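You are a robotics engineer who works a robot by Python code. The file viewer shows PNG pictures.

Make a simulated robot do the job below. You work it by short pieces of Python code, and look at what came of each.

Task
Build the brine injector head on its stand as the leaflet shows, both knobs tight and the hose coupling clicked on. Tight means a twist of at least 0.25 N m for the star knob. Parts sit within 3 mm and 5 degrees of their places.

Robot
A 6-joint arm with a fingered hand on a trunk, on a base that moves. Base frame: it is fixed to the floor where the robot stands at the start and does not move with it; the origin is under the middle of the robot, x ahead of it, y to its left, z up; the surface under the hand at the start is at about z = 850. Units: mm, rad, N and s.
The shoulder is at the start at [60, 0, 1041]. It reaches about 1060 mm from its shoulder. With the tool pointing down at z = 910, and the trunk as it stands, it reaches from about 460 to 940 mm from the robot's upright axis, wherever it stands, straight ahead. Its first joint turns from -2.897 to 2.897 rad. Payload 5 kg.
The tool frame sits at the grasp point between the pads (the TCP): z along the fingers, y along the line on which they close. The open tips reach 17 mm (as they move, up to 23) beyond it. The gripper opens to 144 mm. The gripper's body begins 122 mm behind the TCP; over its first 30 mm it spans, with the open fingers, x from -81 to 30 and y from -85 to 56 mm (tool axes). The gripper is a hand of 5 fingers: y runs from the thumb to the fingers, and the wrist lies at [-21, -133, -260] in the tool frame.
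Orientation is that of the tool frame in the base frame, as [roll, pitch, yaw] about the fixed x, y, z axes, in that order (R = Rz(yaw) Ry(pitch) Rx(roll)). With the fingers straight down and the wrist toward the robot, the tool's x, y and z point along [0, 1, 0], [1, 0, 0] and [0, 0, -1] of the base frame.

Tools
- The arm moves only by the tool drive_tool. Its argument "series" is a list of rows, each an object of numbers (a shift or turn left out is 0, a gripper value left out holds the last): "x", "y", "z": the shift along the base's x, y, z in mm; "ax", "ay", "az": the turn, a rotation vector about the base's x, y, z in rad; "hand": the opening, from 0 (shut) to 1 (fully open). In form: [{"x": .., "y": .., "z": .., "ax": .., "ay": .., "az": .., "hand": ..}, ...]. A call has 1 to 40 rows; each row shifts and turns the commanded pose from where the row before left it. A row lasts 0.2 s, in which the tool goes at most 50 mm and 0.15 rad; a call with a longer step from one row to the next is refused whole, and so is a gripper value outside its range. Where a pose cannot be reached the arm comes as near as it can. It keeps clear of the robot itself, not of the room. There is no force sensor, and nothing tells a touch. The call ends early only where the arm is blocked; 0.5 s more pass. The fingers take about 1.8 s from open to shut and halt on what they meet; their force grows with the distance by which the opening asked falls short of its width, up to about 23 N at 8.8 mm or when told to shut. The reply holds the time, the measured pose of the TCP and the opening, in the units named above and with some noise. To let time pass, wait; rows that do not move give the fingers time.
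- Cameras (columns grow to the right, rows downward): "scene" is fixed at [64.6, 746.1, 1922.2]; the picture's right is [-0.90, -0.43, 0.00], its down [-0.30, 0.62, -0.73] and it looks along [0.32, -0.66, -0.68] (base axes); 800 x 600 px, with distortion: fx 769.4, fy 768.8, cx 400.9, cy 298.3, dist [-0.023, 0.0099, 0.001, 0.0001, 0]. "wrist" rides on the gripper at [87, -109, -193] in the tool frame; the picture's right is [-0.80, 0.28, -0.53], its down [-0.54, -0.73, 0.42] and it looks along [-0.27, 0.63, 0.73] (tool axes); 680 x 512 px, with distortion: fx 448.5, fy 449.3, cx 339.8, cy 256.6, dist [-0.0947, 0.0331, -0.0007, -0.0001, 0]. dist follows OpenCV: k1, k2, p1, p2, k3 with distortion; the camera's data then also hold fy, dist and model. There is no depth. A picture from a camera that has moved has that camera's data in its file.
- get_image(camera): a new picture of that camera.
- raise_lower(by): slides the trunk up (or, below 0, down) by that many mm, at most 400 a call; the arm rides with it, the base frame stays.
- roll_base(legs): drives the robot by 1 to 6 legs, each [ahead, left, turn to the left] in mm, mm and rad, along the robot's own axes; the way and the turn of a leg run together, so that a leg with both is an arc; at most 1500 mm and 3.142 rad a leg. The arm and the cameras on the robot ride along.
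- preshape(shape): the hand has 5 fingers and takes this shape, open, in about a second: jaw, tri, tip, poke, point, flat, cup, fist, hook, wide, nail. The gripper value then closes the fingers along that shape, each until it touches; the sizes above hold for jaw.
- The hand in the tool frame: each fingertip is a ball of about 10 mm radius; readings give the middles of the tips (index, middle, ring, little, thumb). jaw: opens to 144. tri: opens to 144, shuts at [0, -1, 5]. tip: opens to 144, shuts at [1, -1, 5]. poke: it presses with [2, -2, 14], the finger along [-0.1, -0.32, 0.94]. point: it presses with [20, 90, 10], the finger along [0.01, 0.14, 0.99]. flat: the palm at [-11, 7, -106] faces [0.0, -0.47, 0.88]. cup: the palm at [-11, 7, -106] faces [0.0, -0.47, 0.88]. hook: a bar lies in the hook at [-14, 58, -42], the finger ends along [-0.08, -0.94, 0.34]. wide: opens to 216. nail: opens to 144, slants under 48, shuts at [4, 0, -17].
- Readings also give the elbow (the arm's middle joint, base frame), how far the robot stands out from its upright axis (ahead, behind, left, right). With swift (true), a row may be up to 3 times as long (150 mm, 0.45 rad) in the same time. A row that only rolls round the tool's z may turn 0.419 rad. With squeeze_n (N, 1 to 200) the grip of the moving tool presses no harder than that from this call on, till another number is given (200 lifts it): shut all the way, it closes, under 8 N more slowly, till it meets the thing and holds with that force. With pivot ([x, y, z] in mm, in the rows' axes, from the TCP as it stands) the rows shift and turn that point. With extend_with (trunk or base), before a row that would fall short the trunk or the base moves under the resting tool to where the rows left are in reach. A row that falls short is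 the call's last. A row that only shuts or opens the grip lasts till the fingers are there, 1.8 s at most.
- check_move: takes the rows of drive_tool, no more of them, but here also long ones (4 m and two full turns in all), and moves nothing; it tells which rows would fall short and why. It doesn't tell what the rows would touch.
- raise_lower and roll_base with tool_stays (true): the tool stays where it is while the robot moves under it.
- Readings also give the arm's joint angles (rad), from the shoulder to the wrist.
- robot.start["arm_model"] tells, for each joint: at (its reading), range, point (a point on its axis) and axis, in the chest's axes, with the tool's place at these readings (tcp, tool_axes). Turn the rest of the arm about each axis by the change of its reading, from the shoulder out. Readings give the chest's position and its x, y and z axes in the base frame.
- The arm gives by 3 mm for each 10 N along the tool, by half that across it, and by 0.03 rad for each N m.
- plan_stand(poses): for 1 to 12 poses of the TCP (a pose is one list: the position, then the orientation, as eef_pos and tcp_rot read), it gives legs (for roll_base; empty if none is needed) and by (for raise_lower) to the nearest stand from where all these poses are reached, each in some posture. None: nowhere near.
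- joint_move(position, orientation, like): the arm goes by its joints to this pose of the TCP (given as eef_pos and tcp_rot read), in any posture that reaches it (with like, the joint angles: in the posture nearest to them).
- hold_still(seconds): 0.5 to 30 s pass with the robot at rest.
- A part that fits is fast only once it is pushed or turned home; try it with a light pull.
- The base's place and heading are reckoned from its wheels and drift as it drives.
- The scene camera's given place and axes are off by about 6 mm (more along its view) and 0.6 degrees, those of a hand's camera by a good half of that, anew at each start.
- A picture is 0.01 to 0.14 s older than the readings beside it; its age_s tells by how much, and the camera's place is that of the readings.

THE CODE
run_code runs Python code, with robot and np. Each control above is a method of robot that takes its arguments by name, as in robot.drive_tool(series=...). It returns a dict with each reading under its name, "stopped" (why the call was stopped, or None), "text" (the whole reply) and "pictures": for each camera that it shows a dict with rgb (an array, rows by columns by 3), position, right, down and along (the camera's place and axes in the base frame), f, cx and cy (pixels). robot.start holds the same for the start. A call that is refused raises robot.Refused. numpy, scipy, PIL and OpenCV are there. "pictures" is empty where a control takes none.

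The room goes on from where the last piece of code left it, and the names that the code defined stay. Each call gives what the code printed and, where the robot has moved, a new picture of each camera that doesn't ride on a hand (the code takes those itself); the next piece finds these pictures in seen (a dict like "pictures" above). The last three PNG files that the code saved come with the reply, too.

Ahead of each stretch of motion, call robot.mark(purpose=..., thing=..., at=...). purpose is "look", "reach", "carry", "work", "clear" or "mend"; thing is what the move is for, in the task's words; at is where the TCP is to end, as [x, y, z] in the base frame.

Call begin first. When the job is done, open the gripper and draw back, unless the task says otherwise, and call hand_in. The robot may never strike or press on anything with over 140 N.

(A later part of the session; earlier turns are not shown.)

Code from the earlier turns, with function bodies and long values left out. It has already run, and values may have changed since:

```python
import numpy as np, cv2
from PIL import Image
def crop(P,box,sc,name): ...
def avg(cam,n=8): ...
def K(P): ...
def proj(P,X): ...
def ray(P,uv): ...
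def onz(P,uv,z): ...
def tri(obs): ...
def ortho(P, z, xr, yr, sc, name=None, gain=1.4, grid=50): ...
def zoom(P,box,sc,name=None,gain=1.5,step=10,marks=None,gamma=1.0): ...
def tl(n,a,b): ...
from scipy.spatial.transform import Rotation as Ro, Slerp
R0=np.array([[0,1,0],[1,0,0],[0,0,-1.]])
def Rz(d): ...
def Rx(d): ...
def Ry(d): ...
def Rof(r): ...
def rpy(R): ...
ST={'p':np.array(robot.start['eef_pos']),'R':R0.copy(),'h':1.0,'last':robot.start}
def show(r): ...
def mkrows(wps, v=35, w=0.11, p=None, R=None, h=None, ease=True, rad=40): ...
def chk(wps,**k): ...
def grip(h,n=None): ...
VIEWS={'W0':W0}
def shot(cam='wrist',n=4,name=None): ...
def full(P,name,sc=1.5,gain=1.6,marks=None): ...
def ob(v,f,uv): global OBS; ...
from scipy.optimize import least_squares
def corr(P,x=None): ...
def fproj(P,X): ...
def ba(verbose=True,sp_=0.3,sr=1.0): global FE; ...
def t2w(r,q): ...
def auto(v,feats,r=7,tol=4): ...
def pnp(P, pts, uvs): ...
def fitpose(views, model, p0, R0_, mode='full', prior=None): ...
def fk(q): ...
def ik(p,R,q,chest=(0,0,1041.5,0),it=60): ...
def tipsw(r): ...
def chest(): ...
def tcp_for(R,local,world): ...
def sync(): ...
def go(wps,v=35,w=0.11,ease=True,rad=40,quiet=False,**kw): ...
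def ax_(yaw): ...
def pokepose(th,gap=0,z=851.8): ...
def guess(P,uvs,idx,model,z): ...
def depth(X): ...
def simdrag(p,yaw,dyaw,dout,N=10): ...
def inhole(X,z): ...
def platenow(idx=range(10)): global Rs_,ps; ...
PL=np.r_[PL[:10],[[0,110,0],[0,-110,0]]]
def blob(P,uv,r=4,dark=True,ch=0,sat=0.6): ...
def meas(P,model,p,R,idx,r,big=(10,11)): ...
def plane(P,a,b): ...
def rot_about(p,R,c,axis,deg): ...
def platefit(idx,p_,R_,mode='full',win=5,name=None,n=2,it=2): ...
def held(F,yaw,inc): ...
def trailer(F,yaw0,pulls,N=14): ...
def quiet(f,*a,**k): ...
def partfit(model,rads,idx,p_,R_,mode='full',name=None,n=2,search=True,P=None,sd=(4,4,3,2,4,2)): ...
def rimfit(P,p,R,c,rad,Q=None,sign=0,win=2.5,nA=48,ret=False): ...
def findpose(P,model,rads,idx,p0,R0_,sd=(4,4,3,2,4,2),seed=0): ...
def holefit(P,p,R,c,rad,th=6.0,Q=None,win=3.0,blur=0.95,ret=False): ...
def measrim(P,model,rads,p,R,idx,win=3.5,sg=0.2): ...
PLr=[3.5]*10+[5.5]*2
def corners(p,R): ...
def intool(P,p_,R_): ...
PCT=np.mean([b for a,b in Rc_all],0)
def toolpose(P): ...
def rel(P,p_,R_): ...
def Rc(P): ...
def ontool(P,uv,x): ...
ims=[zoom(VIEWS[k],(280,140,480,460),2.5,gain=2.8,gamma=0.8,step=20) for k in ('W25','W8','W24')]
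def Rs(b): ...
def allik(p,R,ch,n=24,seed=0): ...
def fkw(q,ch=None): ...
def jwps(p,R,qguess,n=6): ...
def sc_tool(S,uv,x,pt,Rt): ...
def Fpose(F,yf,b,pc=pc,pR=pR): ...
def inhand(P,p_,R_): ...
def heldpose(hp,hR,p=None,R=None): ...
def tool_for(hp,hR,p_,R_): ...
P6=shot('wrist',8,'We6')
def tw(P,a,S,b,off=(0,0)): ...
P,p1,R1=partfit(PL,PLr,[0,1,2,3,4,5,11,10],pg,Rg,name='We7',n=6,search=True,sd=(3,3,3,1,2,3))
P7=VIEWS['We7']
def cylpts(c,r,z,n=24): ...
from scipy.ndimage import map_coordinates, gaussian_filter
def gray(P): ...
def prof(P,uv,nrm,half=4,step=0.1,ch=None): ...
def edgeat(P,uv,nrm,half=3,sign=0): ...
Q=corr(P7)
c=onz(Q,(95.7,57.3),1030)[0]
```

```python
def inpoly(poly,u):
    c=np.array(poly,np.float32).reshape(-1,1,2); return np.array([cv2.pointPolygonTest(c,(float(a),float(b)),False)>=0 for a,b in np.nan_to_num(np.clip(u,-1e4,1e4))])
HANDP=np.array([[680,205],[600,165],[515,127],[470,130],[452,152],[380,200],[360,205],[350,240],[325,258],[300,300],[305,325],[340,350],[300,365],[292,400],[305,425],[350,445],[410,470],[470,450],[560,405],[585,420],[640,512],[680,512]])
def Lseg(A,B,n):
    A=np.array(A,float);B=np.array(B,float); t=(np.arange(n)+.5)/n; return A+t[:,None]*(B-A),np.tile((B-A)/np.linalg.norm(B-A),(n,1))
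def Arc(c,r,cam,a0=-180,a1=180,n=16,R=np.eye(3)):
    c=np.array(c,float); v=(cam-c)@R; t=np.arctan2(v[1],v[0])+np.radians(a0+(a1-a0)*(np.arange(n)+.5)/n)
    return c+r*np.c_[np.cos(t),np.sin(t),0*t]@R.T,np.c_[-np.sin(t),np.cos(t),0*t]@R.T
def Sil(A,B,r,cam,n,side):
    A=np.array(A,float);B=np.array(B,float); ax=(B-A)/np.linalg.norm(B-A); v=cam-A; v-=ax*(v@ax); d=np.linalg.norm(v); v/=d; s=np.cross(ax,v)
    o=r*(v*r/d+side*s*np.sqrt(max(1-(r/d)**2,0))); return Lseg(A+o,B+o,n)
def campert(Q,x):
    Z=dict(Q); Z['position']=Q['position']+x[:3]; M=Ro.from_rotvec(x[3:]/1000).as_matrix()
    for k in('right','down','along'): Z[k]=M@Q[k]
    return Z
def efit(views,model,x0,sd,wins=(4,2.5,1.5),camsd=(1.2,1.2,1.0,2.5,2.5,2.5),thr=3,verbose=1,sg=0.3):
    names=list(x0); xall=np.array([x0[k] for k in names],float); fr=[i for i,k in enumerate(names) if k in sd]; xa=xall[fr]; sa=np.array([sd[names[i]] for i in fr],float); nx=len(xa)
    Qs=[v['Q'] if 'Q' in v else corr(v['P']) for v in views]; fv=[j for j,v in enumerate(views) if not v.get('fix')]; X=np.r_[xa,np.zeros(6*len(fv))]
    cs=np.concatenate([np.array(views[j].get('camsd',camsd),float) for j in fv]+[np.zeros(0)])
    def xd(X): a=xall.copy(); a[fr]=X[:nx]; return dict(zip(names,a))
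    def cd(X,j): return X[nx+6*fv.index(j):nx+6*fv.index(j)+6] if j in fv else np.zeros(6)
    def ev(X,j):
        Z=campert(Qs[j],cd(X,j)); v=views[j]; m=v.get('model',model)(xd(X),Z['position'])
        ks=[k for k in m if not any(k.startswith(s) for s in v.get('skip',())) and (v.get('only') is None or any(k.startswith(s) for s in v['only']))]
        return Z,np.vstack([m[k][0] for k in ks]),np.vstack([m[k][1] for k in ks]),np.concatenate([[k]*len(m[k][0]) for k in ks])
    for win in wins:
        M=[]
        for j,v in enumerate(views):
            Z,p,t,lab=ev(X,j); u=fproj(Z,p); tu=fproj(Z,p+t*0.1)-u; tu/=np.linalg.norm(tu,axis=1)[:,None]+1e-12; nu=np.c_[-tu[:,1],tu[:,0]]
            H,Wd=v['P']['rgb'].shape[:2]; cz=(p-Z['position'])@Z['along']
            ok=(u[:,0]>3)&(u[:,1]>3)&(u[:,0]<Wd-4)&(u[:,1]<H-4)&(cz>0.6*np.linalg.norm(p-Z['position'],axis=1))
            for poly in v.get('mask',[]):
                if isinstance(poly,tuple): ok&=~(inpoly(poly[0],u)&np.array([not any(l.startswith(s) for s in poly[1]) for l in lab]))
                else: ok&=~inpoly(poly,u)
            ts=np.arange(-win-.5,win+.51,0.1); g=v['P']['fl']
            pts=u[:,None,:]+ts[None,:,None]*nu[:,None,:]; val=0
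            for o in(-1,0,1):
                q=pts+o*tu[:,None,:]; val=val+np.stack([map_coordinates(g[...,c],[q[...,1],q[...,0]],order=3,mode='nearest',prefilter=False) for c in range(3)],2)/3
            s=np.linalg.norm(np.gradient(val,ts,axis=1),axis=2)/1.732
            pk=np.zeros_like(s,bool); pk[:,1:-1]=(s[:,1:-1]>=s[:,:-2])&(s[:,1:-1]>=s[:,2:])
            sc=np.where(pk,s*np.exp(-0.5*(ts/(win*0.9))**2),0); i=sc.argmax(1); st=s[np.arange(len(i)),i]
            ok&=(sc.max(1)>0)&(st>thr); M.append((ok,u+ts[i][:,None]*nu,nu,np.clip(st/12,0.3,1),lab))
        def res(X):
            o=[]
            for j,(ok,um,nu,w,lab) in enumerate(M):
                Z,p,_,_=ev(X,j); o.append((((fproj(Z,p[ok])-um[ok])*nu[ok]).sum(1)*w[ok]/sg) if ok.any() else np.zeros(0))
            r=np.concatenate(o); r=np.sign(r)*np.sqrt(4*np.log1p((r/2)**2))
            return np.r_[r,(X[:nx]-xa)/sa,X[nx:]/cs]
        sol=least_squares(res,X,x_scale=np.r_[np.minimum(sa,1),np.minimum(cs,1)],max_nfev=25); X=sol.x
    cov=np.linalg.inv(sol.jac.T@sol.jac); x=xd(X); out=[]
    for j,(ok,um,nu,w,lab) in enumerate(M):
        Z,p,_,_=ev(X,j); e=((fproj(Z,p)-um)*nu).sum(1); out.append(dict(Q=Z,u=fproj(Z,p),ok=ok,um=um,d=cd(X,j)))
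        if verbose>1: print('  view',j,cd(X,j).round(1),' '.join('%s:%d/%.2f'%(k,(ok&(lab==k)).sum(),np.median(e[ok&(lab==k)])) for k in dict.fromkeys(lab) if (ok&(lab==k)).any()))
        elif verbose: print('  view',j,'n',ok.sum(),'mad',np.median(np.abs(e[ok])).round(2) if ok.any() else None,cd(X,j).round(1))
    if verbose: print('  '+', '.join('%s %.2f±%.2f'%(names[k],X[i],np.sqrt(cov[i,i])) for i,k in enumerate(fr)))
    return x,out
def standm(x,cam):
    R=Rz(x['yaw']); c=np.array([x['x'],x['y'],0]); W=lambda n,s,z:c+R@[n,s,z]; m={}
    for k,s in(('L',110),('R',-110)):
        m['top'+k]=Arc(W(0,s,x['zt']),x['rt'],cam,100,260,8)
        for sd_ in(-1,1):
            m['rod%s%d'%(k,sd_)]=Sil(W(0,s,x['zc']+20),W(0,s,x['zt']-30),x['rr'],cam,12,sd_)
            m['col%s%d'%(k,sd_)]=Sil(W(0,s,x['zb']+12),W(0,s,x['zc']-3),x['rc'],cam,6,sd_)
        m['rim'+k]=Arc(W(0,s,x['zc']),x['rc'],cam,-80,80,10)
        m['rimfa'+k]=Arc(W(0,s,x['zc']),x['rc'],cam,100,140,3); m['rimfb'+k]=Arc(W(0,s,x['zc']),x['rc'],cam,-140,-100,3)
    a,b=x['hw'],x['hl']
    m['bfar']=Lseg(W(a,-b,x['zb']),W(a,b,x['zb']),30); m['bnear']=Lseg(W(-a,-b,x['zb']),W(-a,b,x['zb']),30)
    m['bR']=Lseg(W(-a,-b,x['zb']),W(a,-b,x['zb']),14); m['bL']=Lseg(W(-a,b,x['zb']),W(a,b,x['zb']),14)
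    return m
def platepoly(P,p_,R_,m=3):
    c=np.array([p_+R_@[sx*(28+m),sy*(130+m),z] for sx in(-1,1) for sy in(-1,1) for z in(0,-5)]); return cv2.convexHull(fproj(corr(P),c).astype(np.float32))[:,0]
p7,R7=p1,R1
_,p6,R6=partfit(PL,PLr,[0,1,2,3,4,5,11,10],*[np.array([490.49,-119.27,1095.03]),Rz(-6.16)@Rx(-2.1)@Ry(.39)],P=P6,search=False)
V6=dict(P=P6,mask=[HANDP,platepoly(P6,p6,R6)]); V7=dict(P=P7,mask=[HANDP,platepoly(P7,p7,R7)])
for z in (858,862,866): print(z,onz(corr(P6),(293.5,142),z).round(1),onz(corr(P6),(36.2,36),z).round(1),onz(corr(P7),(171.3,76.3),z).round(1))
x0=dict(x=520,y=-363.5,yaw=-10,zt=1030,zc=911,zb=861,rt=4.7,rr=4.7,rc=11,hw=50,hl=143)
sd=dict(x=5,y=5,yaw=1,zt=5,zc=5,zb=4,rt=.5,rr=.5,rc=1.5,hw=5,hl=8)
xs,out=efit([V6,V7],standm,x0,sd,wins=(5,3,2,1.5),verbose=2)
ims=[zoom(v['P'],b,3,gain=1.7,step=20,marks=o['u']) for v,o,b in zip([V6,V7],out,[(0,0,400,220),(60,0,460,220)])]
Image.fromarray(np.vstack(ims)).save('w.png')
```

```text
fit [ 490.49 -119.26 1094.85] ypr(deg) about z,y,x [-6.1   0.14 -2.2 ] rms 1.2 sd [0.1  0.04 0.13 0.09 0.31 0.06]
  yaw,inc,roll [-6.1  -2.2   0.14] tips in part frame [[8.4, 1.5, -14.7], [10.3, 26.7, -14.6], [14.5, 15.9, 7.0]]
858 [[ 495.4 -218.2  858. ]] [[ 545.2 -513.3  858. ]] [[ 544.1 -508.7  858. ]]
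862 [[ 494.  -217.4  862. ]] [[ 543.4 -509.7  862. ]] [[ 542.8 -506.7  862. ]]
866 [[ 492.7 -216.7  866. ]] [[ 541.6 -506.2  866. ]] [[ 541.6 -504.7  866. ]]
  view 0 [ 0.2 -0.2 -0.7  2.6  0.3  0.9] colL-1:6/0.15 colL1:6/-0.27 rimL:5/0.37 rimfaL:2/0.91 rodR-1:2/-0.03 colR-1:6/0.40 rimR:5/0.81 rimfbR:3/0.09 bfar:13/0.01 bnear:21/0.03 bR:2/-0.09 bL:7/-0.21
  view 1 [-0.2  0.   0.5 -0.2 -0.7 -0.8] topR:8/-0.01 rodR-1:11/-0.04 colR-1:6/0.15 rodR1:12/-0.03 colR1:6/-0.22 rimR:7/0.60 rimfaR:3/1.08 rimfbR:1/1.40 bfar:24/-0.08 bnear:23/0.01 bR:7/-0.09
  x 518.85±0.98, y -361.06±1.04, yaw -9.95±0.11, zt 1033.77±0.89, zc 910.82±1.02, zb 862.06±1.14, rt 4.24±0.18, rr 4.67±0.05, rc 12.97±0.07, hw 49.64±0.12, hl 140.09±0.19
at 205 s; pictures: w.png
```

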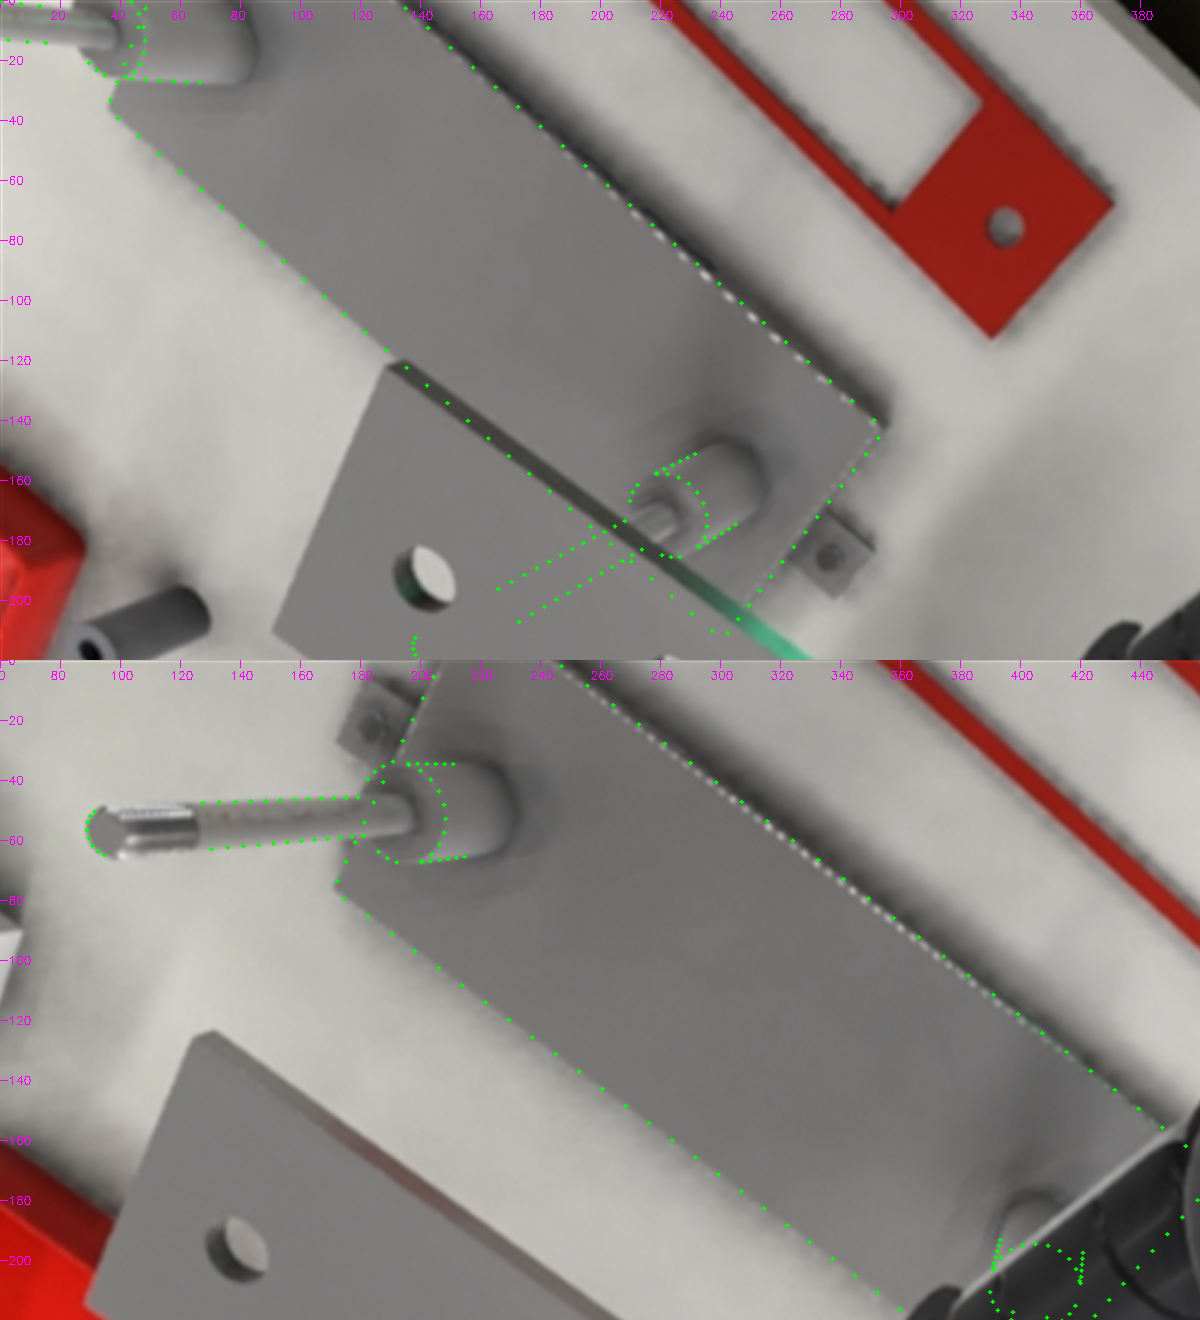

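```python
XS=dict(xs); XS.update(rt=4.7,zt=1032.8)
hp,hR=inhand(P7,p7,R7)
STC=np.array([XS['x'],XS['y'],0]); STR=Rz(XS['yaw'])
W=[tool_for(hp,hR,np.array([528,-338,1085.]),STR@Rx(2)),tool_for(hp,hR,STC+[0,0,1049.],STR@Rx(2.5))]
W=[(p-[1.2,0.5,-1],R) for p,R in W]
r=go(W,v=18,w=0.05)
def platevsstand(name,n=6,sd=(3,3,3,1,2,3),skip=(),show_=True):
    global P,p1,R1,hp,hR,Xv
    pg,Rg=heldpose(hp,hR)
    P,p1,R1=quiet(partfit,PL,PLr,[0,1,2,3,4,5,11,10],pg,Rg,'full',name,n,True,None,sd)
    hp,hR=inhand(P,p1,R1)
    V=dict(P=P,mask=[HANDP,platepoly(P,p1,R1)],skip=skip,camsd=(3,3,2,3,3,3))
    _,o=efit([V],standm,XS,{},wins=(5,2.5,1.5),verbose=1); o=o[0]
    Q=corr(P); M=Ro.from_rotvec(o['d'][3:]/1000).as_matrix(); pw=o['Q']['position']+M@(p1-Q['position']); Rw=M@R1
    out=[]
    for k,s in(('L',110),('R',-110)):
        h=(pw+Rw@[0,s,-5]-STC)@STR-[0,s,XS['zt']]; out.append(h); print('  hole',k,'underside minus rod top (n,s,z)',h.round(2))
    print('  plate yaw,inc,roll rel stand',Ro.from_matrix(STR.T@Rw).as_euler('ZXY',degrees=True).round(2))
    Xv=(V,o,pw,Rw)
    if show_: full(P,'w.png',1.8,1.6,marks=np.vstack([o['u'][o['ok']],fproj(Q,np.array([p1+R1@x for x in PL]))]))
    return np.array(out)
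e=platevsstand('We8')
```

```text
t 207.3 pos [ 531.3 -346.9 1052.1] err [ 1.89  0.61 -0.6 ] rot err mrad [-1.4  4.3 -6. ] w 8.7 stop None
  tips [[12.7, 16.7, 6.6], [-12.2, 13.6, 5.2], [-36.1, -7.9, -92.1], [-52.0, -8.0, -100.3], [1.4, -6.6, 2.1]] q [0.754, 0.38, 0.0, 1.117, -0.168, 1.342, 2.176]
  view 0 n 88 mad 0.21 [ 1.   0.4 -0.6  0.9 -0.5 -2.2]
  
  hole L underside minus rod top (n,s,z) [ 0.37  1.75 14.77]
  hole R underside minus rod top (n,s,z) [0.94 1.83 8.77]
  plate yaw,inc,roll rel stand [0.15 1.56 0.92]
at 207 s; pictures: scene, w.png
```

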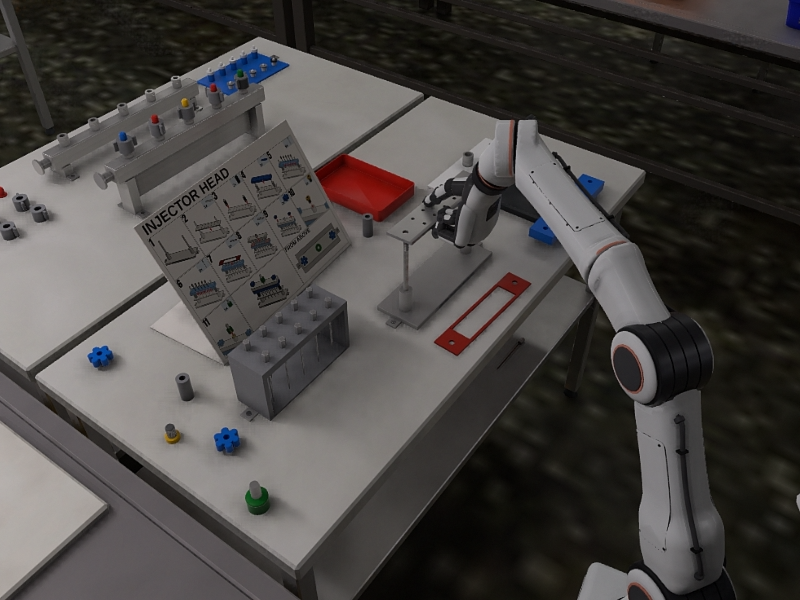

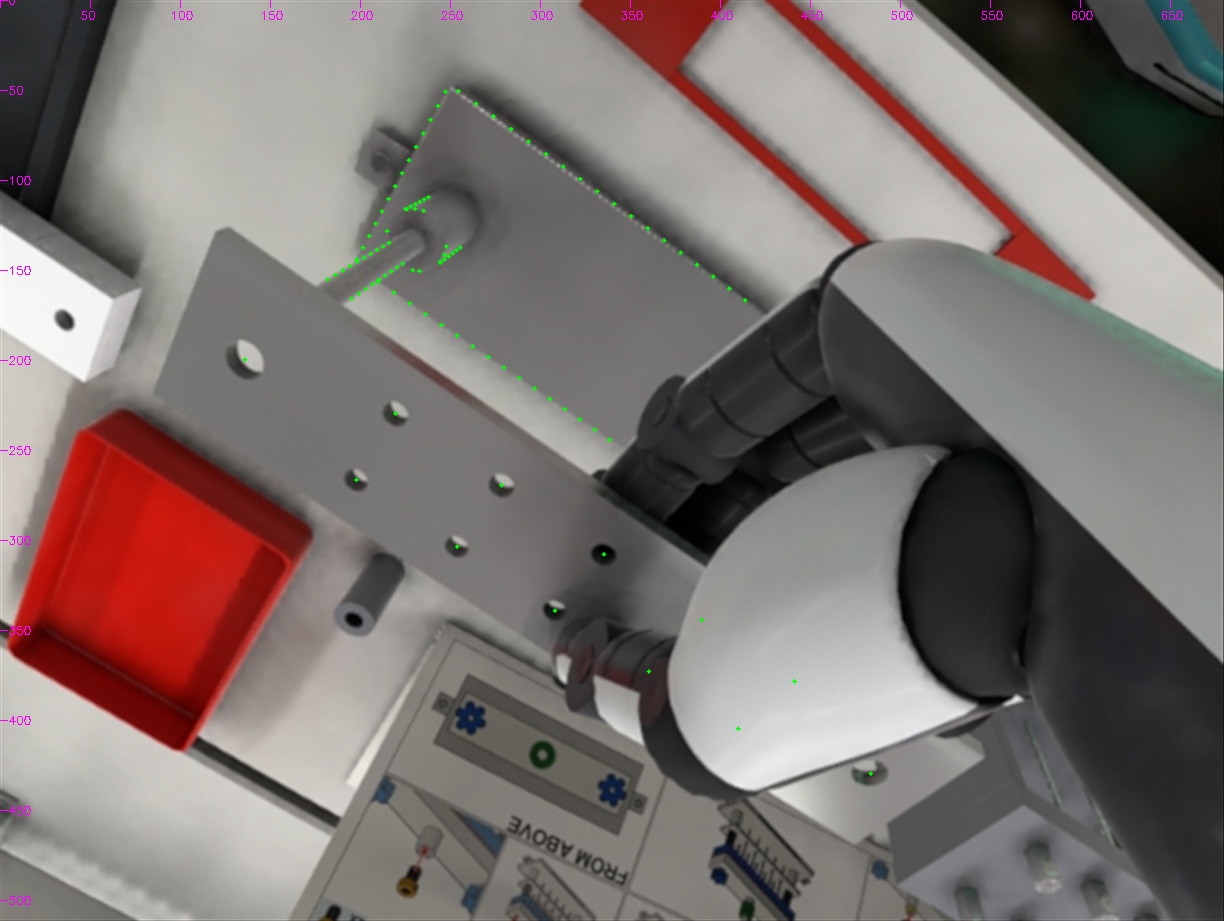

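```python
r=go([(ST['p']+STR@[-0.7,-1.8,-8],None)],v=4)
e=platevsstand('We9',show_=False)
V,o,pw,Rw=Xv
mk=np.vstack([fproj(o['Q'],cylpts(STC+STR@[0,s,0],4.7,XS['zt'],16)) for s in(110,-110)])
S=shot('scene',6,'Se9')
a=zoom(P,(110,175,160,225),12,gain=1.8,marks=mk); b=zoom(P,(458,405,508,455),12,gain=1.8,marks=mk); c=zoom(S,(382,215,432,265),12,gain=1.6)
Image.fromarray(np.hstack([a,b,c])).save('w.png')
```

```text
t 208.6 pos [ 530.4 -347.7 1045.5] err [1.99 1.46 0.8 ] rot err mrad [1.5 3.6 1. ] w 8.7 stop None
  tips [[12.0, 15.8, 6.2], [-12.0, 15.1, 4.6], [-36.1, -7.9, -92.1], [-52.0, -8.0, -100.3], [0.6, -7.5, 1.7]] q [0.761, 0.38, 0.0, 1.134, -0.15, 1.326, 2.161]
  view 0 n 83 mad 0.28 [-0.5  0.4 -0.5  0.3 -0.7 -3.1]
  
  hole L underside minus rod top (n,s,z) [2.9  0.46 1.34]
  hole R underside minus rod top (n,s,z) [0.93 0.46 1.59]
  plate yaw,inc,roll rel stand [-0.51 -0.06 -0.09]
at 209 s; pictures: scene, w.png
```

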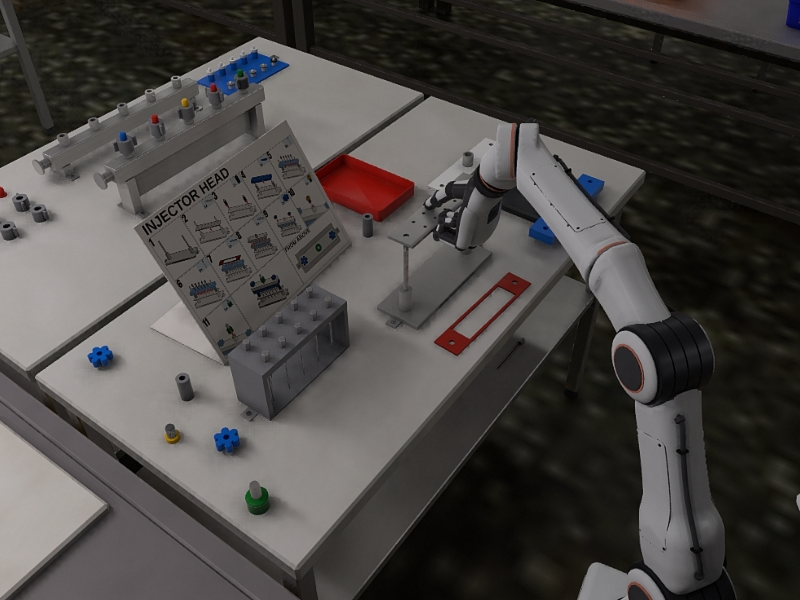

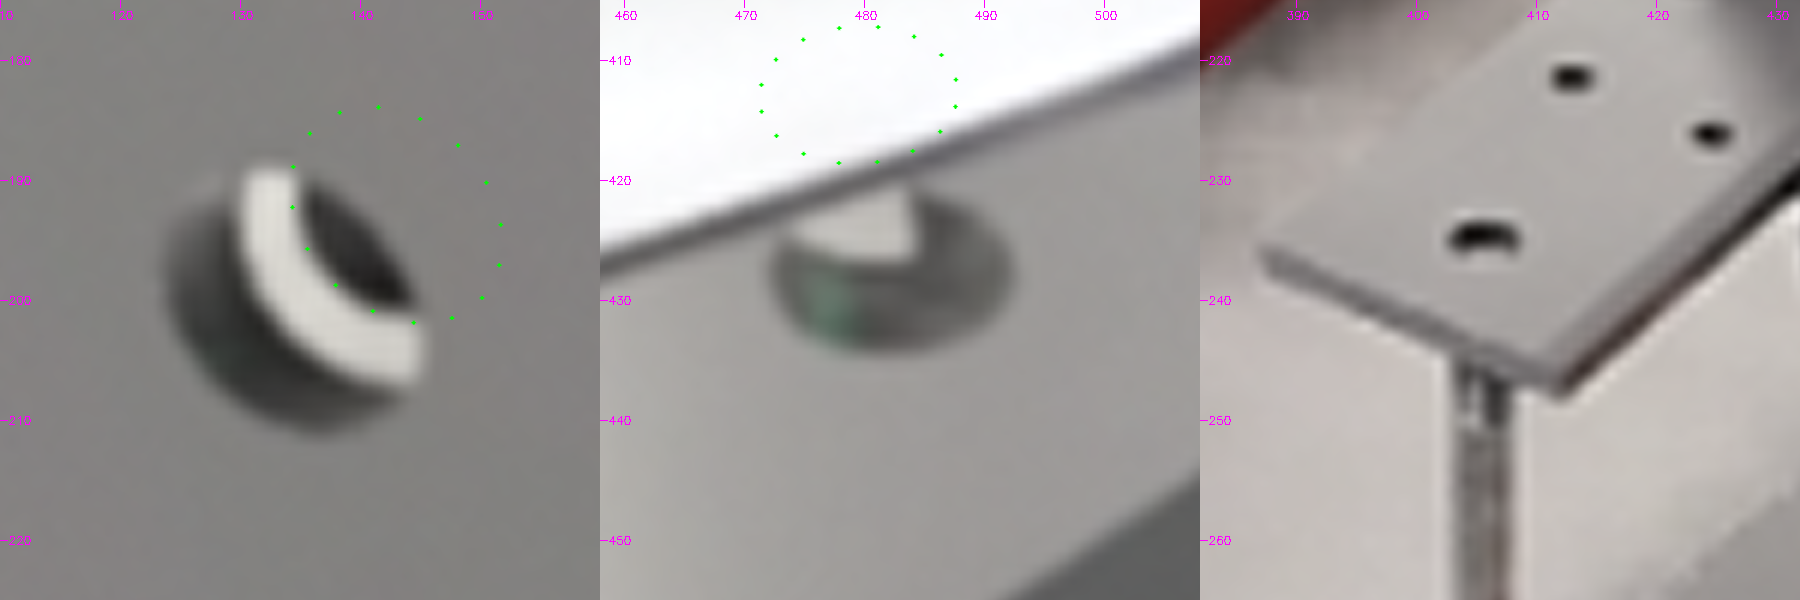

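```python
c=ST['p']+ST['R']@hp
p_,R_=rot_about(ST['p'],ST['R'],c,[0,0,1],0.5)
p_=p_+STR@[-2.0,-0.5,0]
r=go([(p_,R_),(p_+[0,0,-7],None)],v=2.5,rad=0.1,ease=False)
e=platevsstand('We10',show_=False)
V,o,pw,Rw=Xv
def holeviews():
    V,o,pw,Rw=Xv
    mk=np.vstack([fproj(o['Q'],cylpts(STC+STR@[0,s,0],4.7,XS['zt'],16)) for s in(110,-110)])
    S=shot('scene',4); u=fproj(corr(S),pw+Rw@[0,110,0])[0].round().astype(int)
    a=zoom(P,(105,170,165,230),9,gain=1.8,marks=mk); b=zoom(P,(453,400,513,460),9,gain=1.8,marks=mk); c=zoom(S,(u[0]-30,u[1]-30,u[0]+30,u[1]+30),9,gain=1.6)
    Image.fromarray(np.hstack([a,b,c])).save('w.png')
holeviews()
```

```text
t 209.7 pos [ 526.6 -348.4 1037.1] err [ 0.37  0.82 -0.6 ] rot err mrad [ 3.7  4.2 -4.8] w 8.7 stop None
  tips [[12.4, 17.2, 5.7], [-12.0, 13.3, 5.0], [-36.1, -7.9, -92.1], [-52.0, -8.0, -100.3], [1.1, -6.7, 2.1]] q [0.766, 0.372, 0.0, 1.166, -0.136, 1.304, 2.159]
  view 0 n 79 mad 0.31 [ 0.8 -1.5 -1.5  4.  -2.2 -2.9]
  
  hole L underside minus rod top (n,s,z) [-4.13 -0.88  2.69]
  hole R underside minus rod top (n,s,z) [-0.79 -0.55 -8.9 ]
  plate yaw,inc,roll rel stand [0.87 3.02 1.28]
at 210 s; pictures: scene, w.png
```

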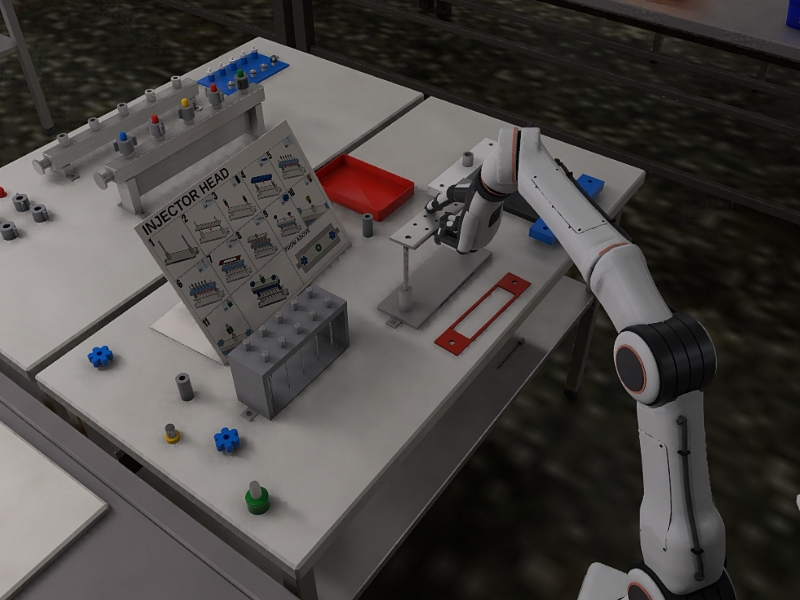

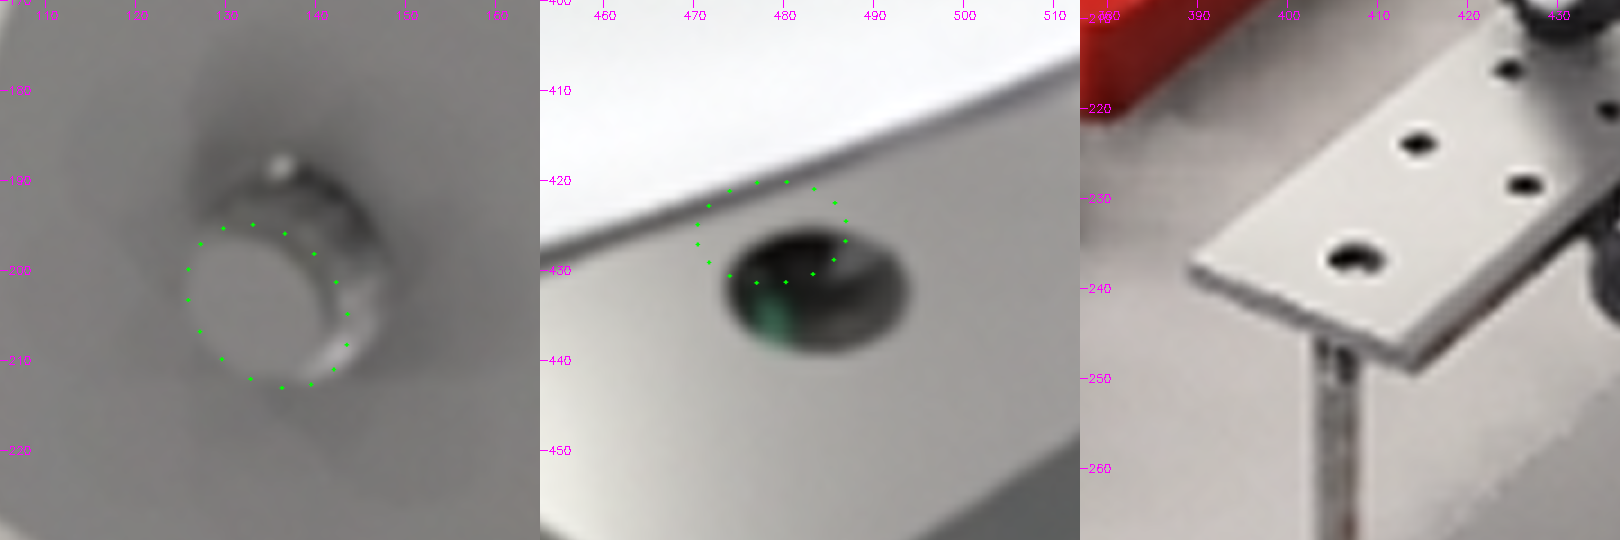

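```python
c=STC+STR@[0,-110,0]
p_,R_=rot_about(ST['p'],ST['R'],c,[0,0,1],-0.6)
r=go([(p_+[0,0,-1.5],R_)],v=0.7,ease=False)
e=platevsstand('We11',show_=False); holeviews()
```

```text
t 210.4 pos [ 529.2 -348.6 1036.5] err [1.72 0.9  0.3 ] rot err mrad [4.4 3.  5.7] w 8.6 stop None
  tips [[13.0, 16.0, 6.1], [-12.0, 13.3, 5.0], [-36.1, -7.9, -92.1], [-52.0, -8.0, -100.3], [1.1, -6.7, 2.1]] q [0.764, 0.375, 0.0, 1.162, -0.136, 1.304, 2.161]
  view 0 n 81 mad 0.3 [ 0.4 -0.6 -1.   2.2 -1.5 -4.1]
  
  hole L underside minus rod top (n,s,z) [-2.46 -0.88  2.52]
  hole R underside minus rod top (n,s,z) [-0.21 -0.52 -9.8 ]
  plate yaw,inc,roll rel stand [0.59 3.21 2.37]
at 210 s; pictures: scene, w.png
```

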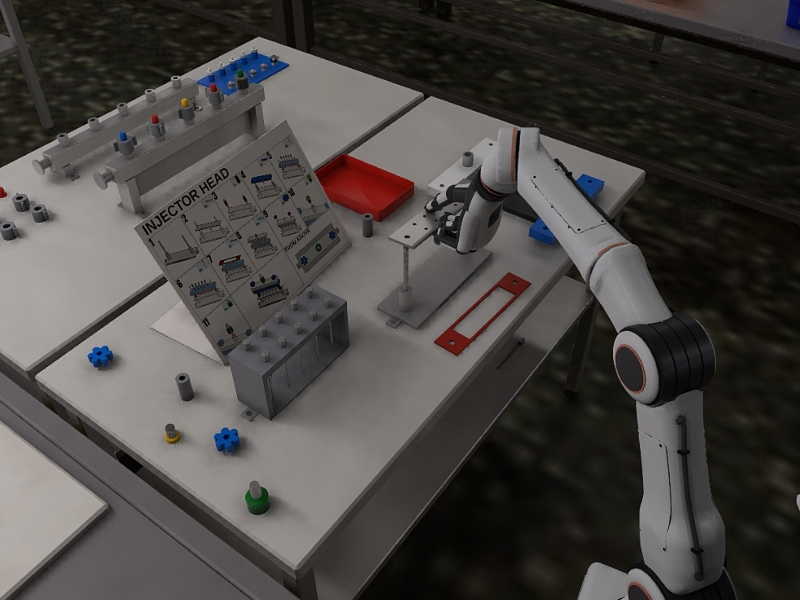

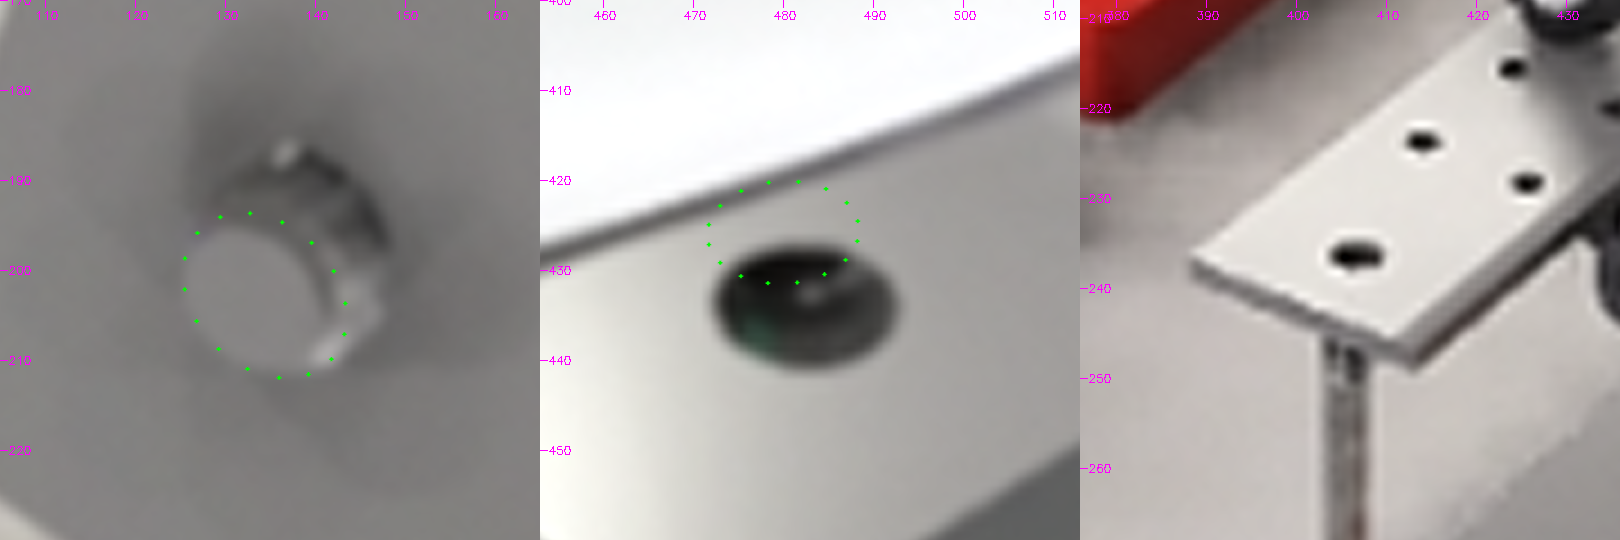

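```python
p_,R_=rot_about(ST['p'],ST['R'],c,[0,0,1],-0.5)
r=go([(p_+[0,0,-2.5]+STR@[0,0.4,0],R_)],v=0.9,ease=False)
e=platevsstand('We12',show_=False); holeviews()
```

```text
t 211.5 pos [ 529.9 -348.7 1032.9] err [ 1.3   0.65 -0.8 ] rot err mrad [ 0.8  8.9 -4. ] w 8.6 stop None
  tips [[12.9, 15.1, 5.2], [-11.8, 14.8, 5.8], [-36.1, -7.9, -92.1], [-52.0, -8.0, -100.3], [0.2, -6.9, 2.3]] q [0.757, 0.374, 0.0, 1.171, -0.147, 1.286, 2.19]
  view 0 n 80 mad 0.29 [ 0.6  0.1 -0.1  1.9 -1.7 -2.1]
  
  hole L underside minus rod top (n,s,z) [  2.85  -0.58 -12.13]
  hole R underside minus rod top (n,s,z) [-1.35 -0.38 -3.76]
  plate yaw,inc,roll rel stand [-1.1  -2.18  0.8 ]
at 212 s; pictures: scene, w.png
```

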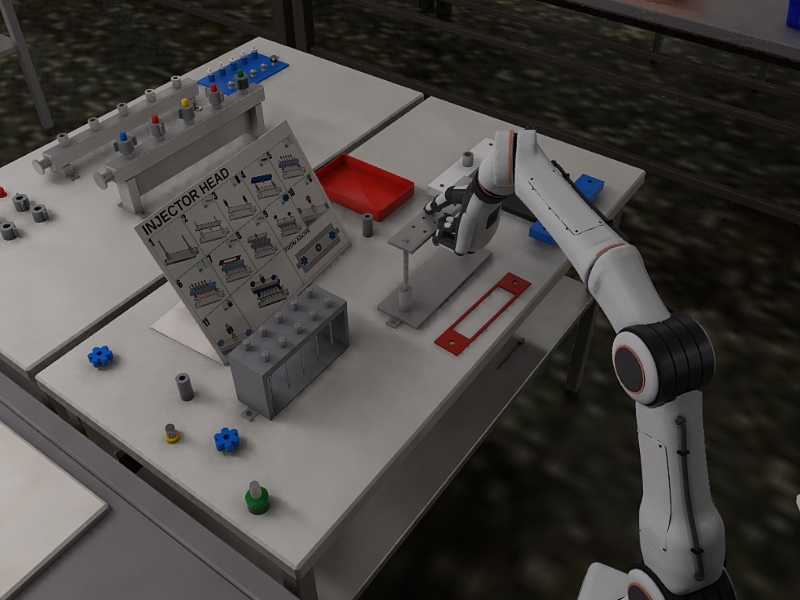

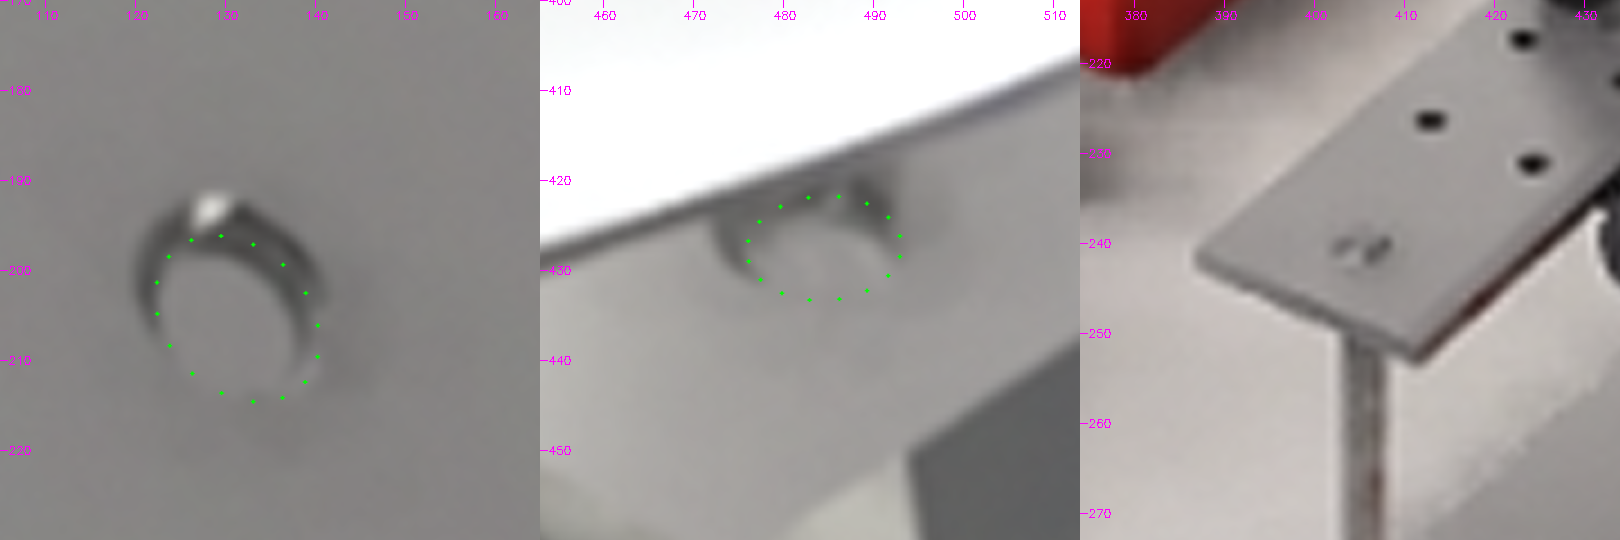

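```python
r=go([(ST['p']+STR@[-0.3,0.3,-105],None)],v=16)
pg,Rg=heldpose(hp,hR)
P,p1,R1=partfit(PL,PLr,[0,1,2,3,4,5],pg,STR,name='We13',n=3,search=True,sd=(3,3,4,0.5,4,3))
full(P,'w.png',1.4,1.6,marks=fproj(corr(P),np.array([p1+R1@x for x in PL])))
```

```text
t 214.1 pos [ 529.3 -347.4  928.1] err [ 0.95  1.61 -0.6 ] rot err mrad [ 0.8  8.9 -4. ] w 8.5 stop None
  tips [[12.9, 15.1, 5.2], [-12.5, 14.1, 6.3], [-36.1, -7.9, -92.1], [-52.0, -8.0, -100.3], [1.0, -7.2, 1.5]] q [0.756, 0.375, 0.0, 1.424, -0.01, 0.986, 2.218]
fit [ 519.52 -360.21  927.01] ypr(deg) about z,y,x [-10.85   2.67  -1.84] rms 1.56 sd [0.2  0.04 0.28 0.25 0.29 0.16]
  yaw,inc,roll [-10.76  -1.84   2.67] tips in part frame [[6.2, 0.6, -13.4], [8.9, 25.9, -14.2], [11.0, 13.5, 8.2]]
at 214 s; pictures: scene, w.png
```

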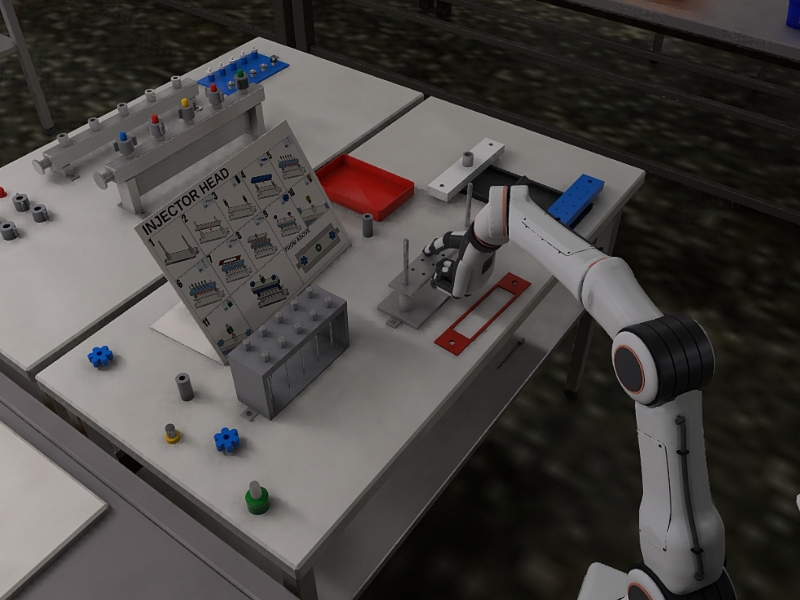

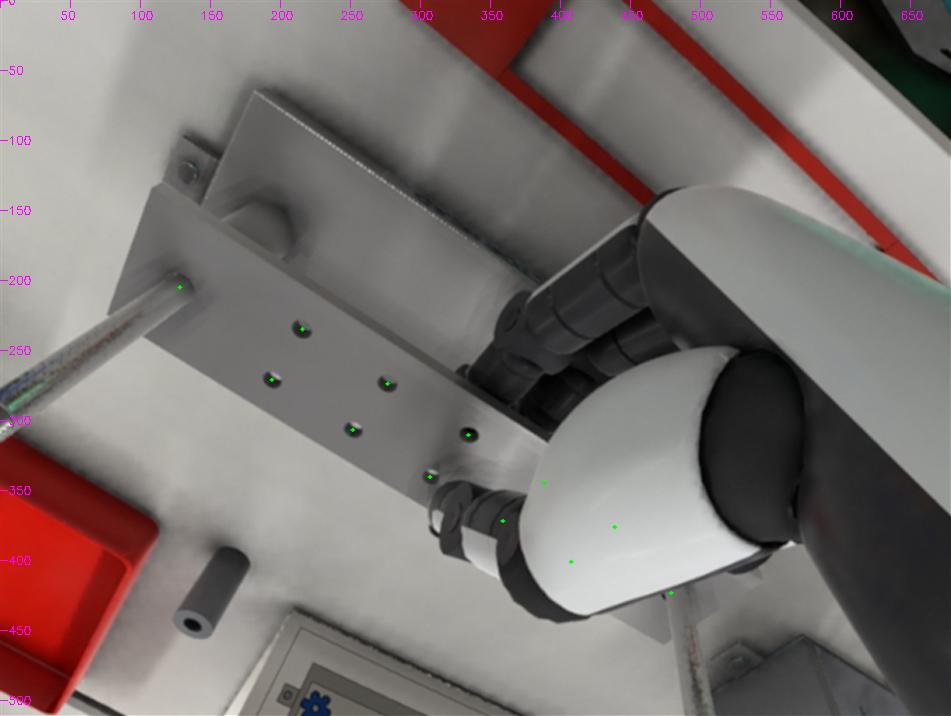

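```python
Rw_=STR@Rx(-3)@Rs(22)
r=go([(ST['p']+[0,0,-9],Rw_)],v=4)
robot.mark(purpose='clear',thing='guide plate',at=(ST['p']+STR@[-70,0,0]).tolist())
r=grip(0.16,200)
P=shot('wrist',2,'We14'); print(tipsw(r).round(1))
full(P,'w.png',1.2,1.6)
```

```text
t 215.1 pos [ 529.  -349.1  919.5] err [ 0.65 -0.09 -0.2 ] rot err mrad [ 4.6  6.5 -2.9] w 8.2 stop None
  tips [[13.2, 15.2, 5.3], [-12.4, 14.4, 5.9], [-36.1, -7.9, -92.1], [-52.0, -8.0, -100.3], [1.0, -7.2, 1.5]] q [0.787, 0.405, 0.0, 1.398, 0.058, 1.037, 2.091]
t 217.1 pos [ 529.3 -349.   919.3] err [ 0.95  0.01 -0.4 ] rot err mrad [ 1.4  6.1 -1.9] w 23.6 stop None
  tips [[12.2, 22.4, 4.7], [-11.7, 22.2, 6.6], [-36.6, -10.0, -78.0], [-52.0, -11.5, -88.2], [0.4, -22.9, 4.5]] q [0.785, 0.407, 0.0, 1.398, 0.056, 1.035, 2.091]
[[ 522.9 -361.4  897.5]
 [ 528.8 -338.3  895.7]
 [ 468.7 -299.1  956.3]
 [ 462.7 -282.1  960.7]
 [ 542.1 -350.6  938.8]]
at 217 s; pictures: scene, w.png
```

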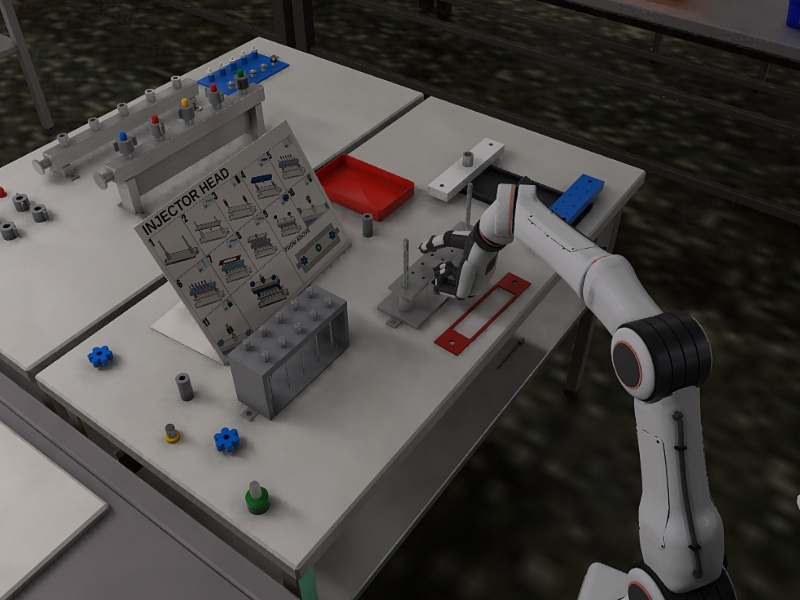

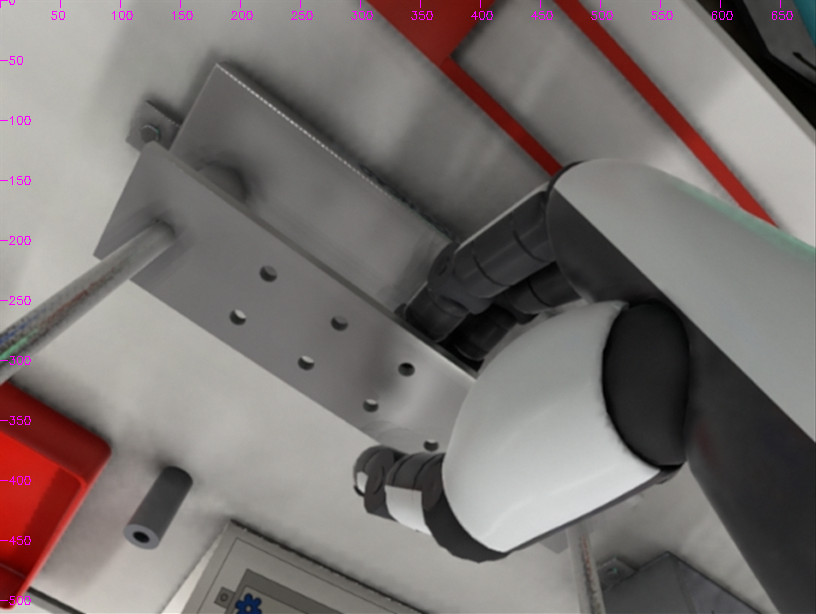

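```python
P=shot('wrist',4,'We14')
P,p1,R1=partfit(PL,PLr,[0,1,2,3,4,5],STC+[0,0,916.5],STR,P=P,search=True,sd=(3,3,3,0.5,1,1))
out0=ST['p']+STR@[-70,0,0]
goalp=np.array([520,-395,1075.]); goalR=Rz(-20)@R0
qa,_=ik(out0,ST['R'],ST['last']['joint angles'],chest()); qb,e=ik(goalp,goalR,[0.8,0.4,0,1.2,0,1,-0.8],chest(),it=200); print(qa.round(2),qb.round(2),e)
ts=np.linspace(0,1,7)[1:]
Ws=[fkw(qa+(qb-qa)*t) for t in ts]
zs=[975,1020,1050,1068,1075,1075]; xy=[(0,0),(0,-.05),(.1,.15),(.35,.4),(.7,.7),(1,1)]
W=[(out0,None,None)]+[(np.r_[out0[0]+(goalp[0]-out0[0])*a,out0[1]+(goalp[1]-out0[1])*b,z],R,None) for (p,R),z,(a,b) in zip(Ws,zs,xy)]
W[-1]=(goalp,goalR,0.3)
for p,R,h in W[1:]: print(p.round(0),(p+R@PCT).round(0))
c=chk(W,v=30,w=0.14,rad=15)
if 'every row is in reach' in c['text']:
    r=go(W,v=30,w=0.14,rad=15)
    print(r['robot x, y, heading'])
```

```text
fit [ 519.51 -361.76  917.  ] ypr(deg) about z,y,x [-10.28   0.1    0.09] rms 1.03 sd [0.2  0.04 0.27 0.27 0.32 0.17]
  yaw,inc,roll [-10.28   0.09   0.1 ] tips in part frame [[3.3, 0.9, -19.5], [5.0, 24.7, -21.3], [20.2, 15.0, 21.8]]
[0.87 0.25 0.   1.62 0.13 0.99 1.98] [ 0.84  0.97  0.    0.03 -0.29  1.84 -0.96] 35.12833002830645
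[ 459. -337.  975.] [ 345. -398. 1175.]
[ 459. -334. 1020.] [ 379. -378. 1240.]
[ 465. -346. 1050.] [ 410. -353. 1282.]
[ 481. -360. 1068.] [ 435. -321. 1299.]
[ 502. -378. 1075.] [ 448. -292. 1291.]
[ 520. -395. 1075.] [ 448. -275. 1268.]
25 would fall short: row 20, 21, 22, 23, 24, 25 (row 20: the arm is stretched; short by 3.0 mm and 0.035 rad; the last pose is in reach with the trunk moved by 100.0 mm; with extend_with the robot looks for a place from which the rows are in reach)
fingertips at the last pose, as now bent (base frame): [[546.0, -391.0, 1069.0], [537.0, -413.0, 1069.0], [499.0, -425.0, 1153.0], [492.0, -439.0, 1163.0], [499.0, -387.0, 1071.0]]
at 217 s; pictures: scene
```

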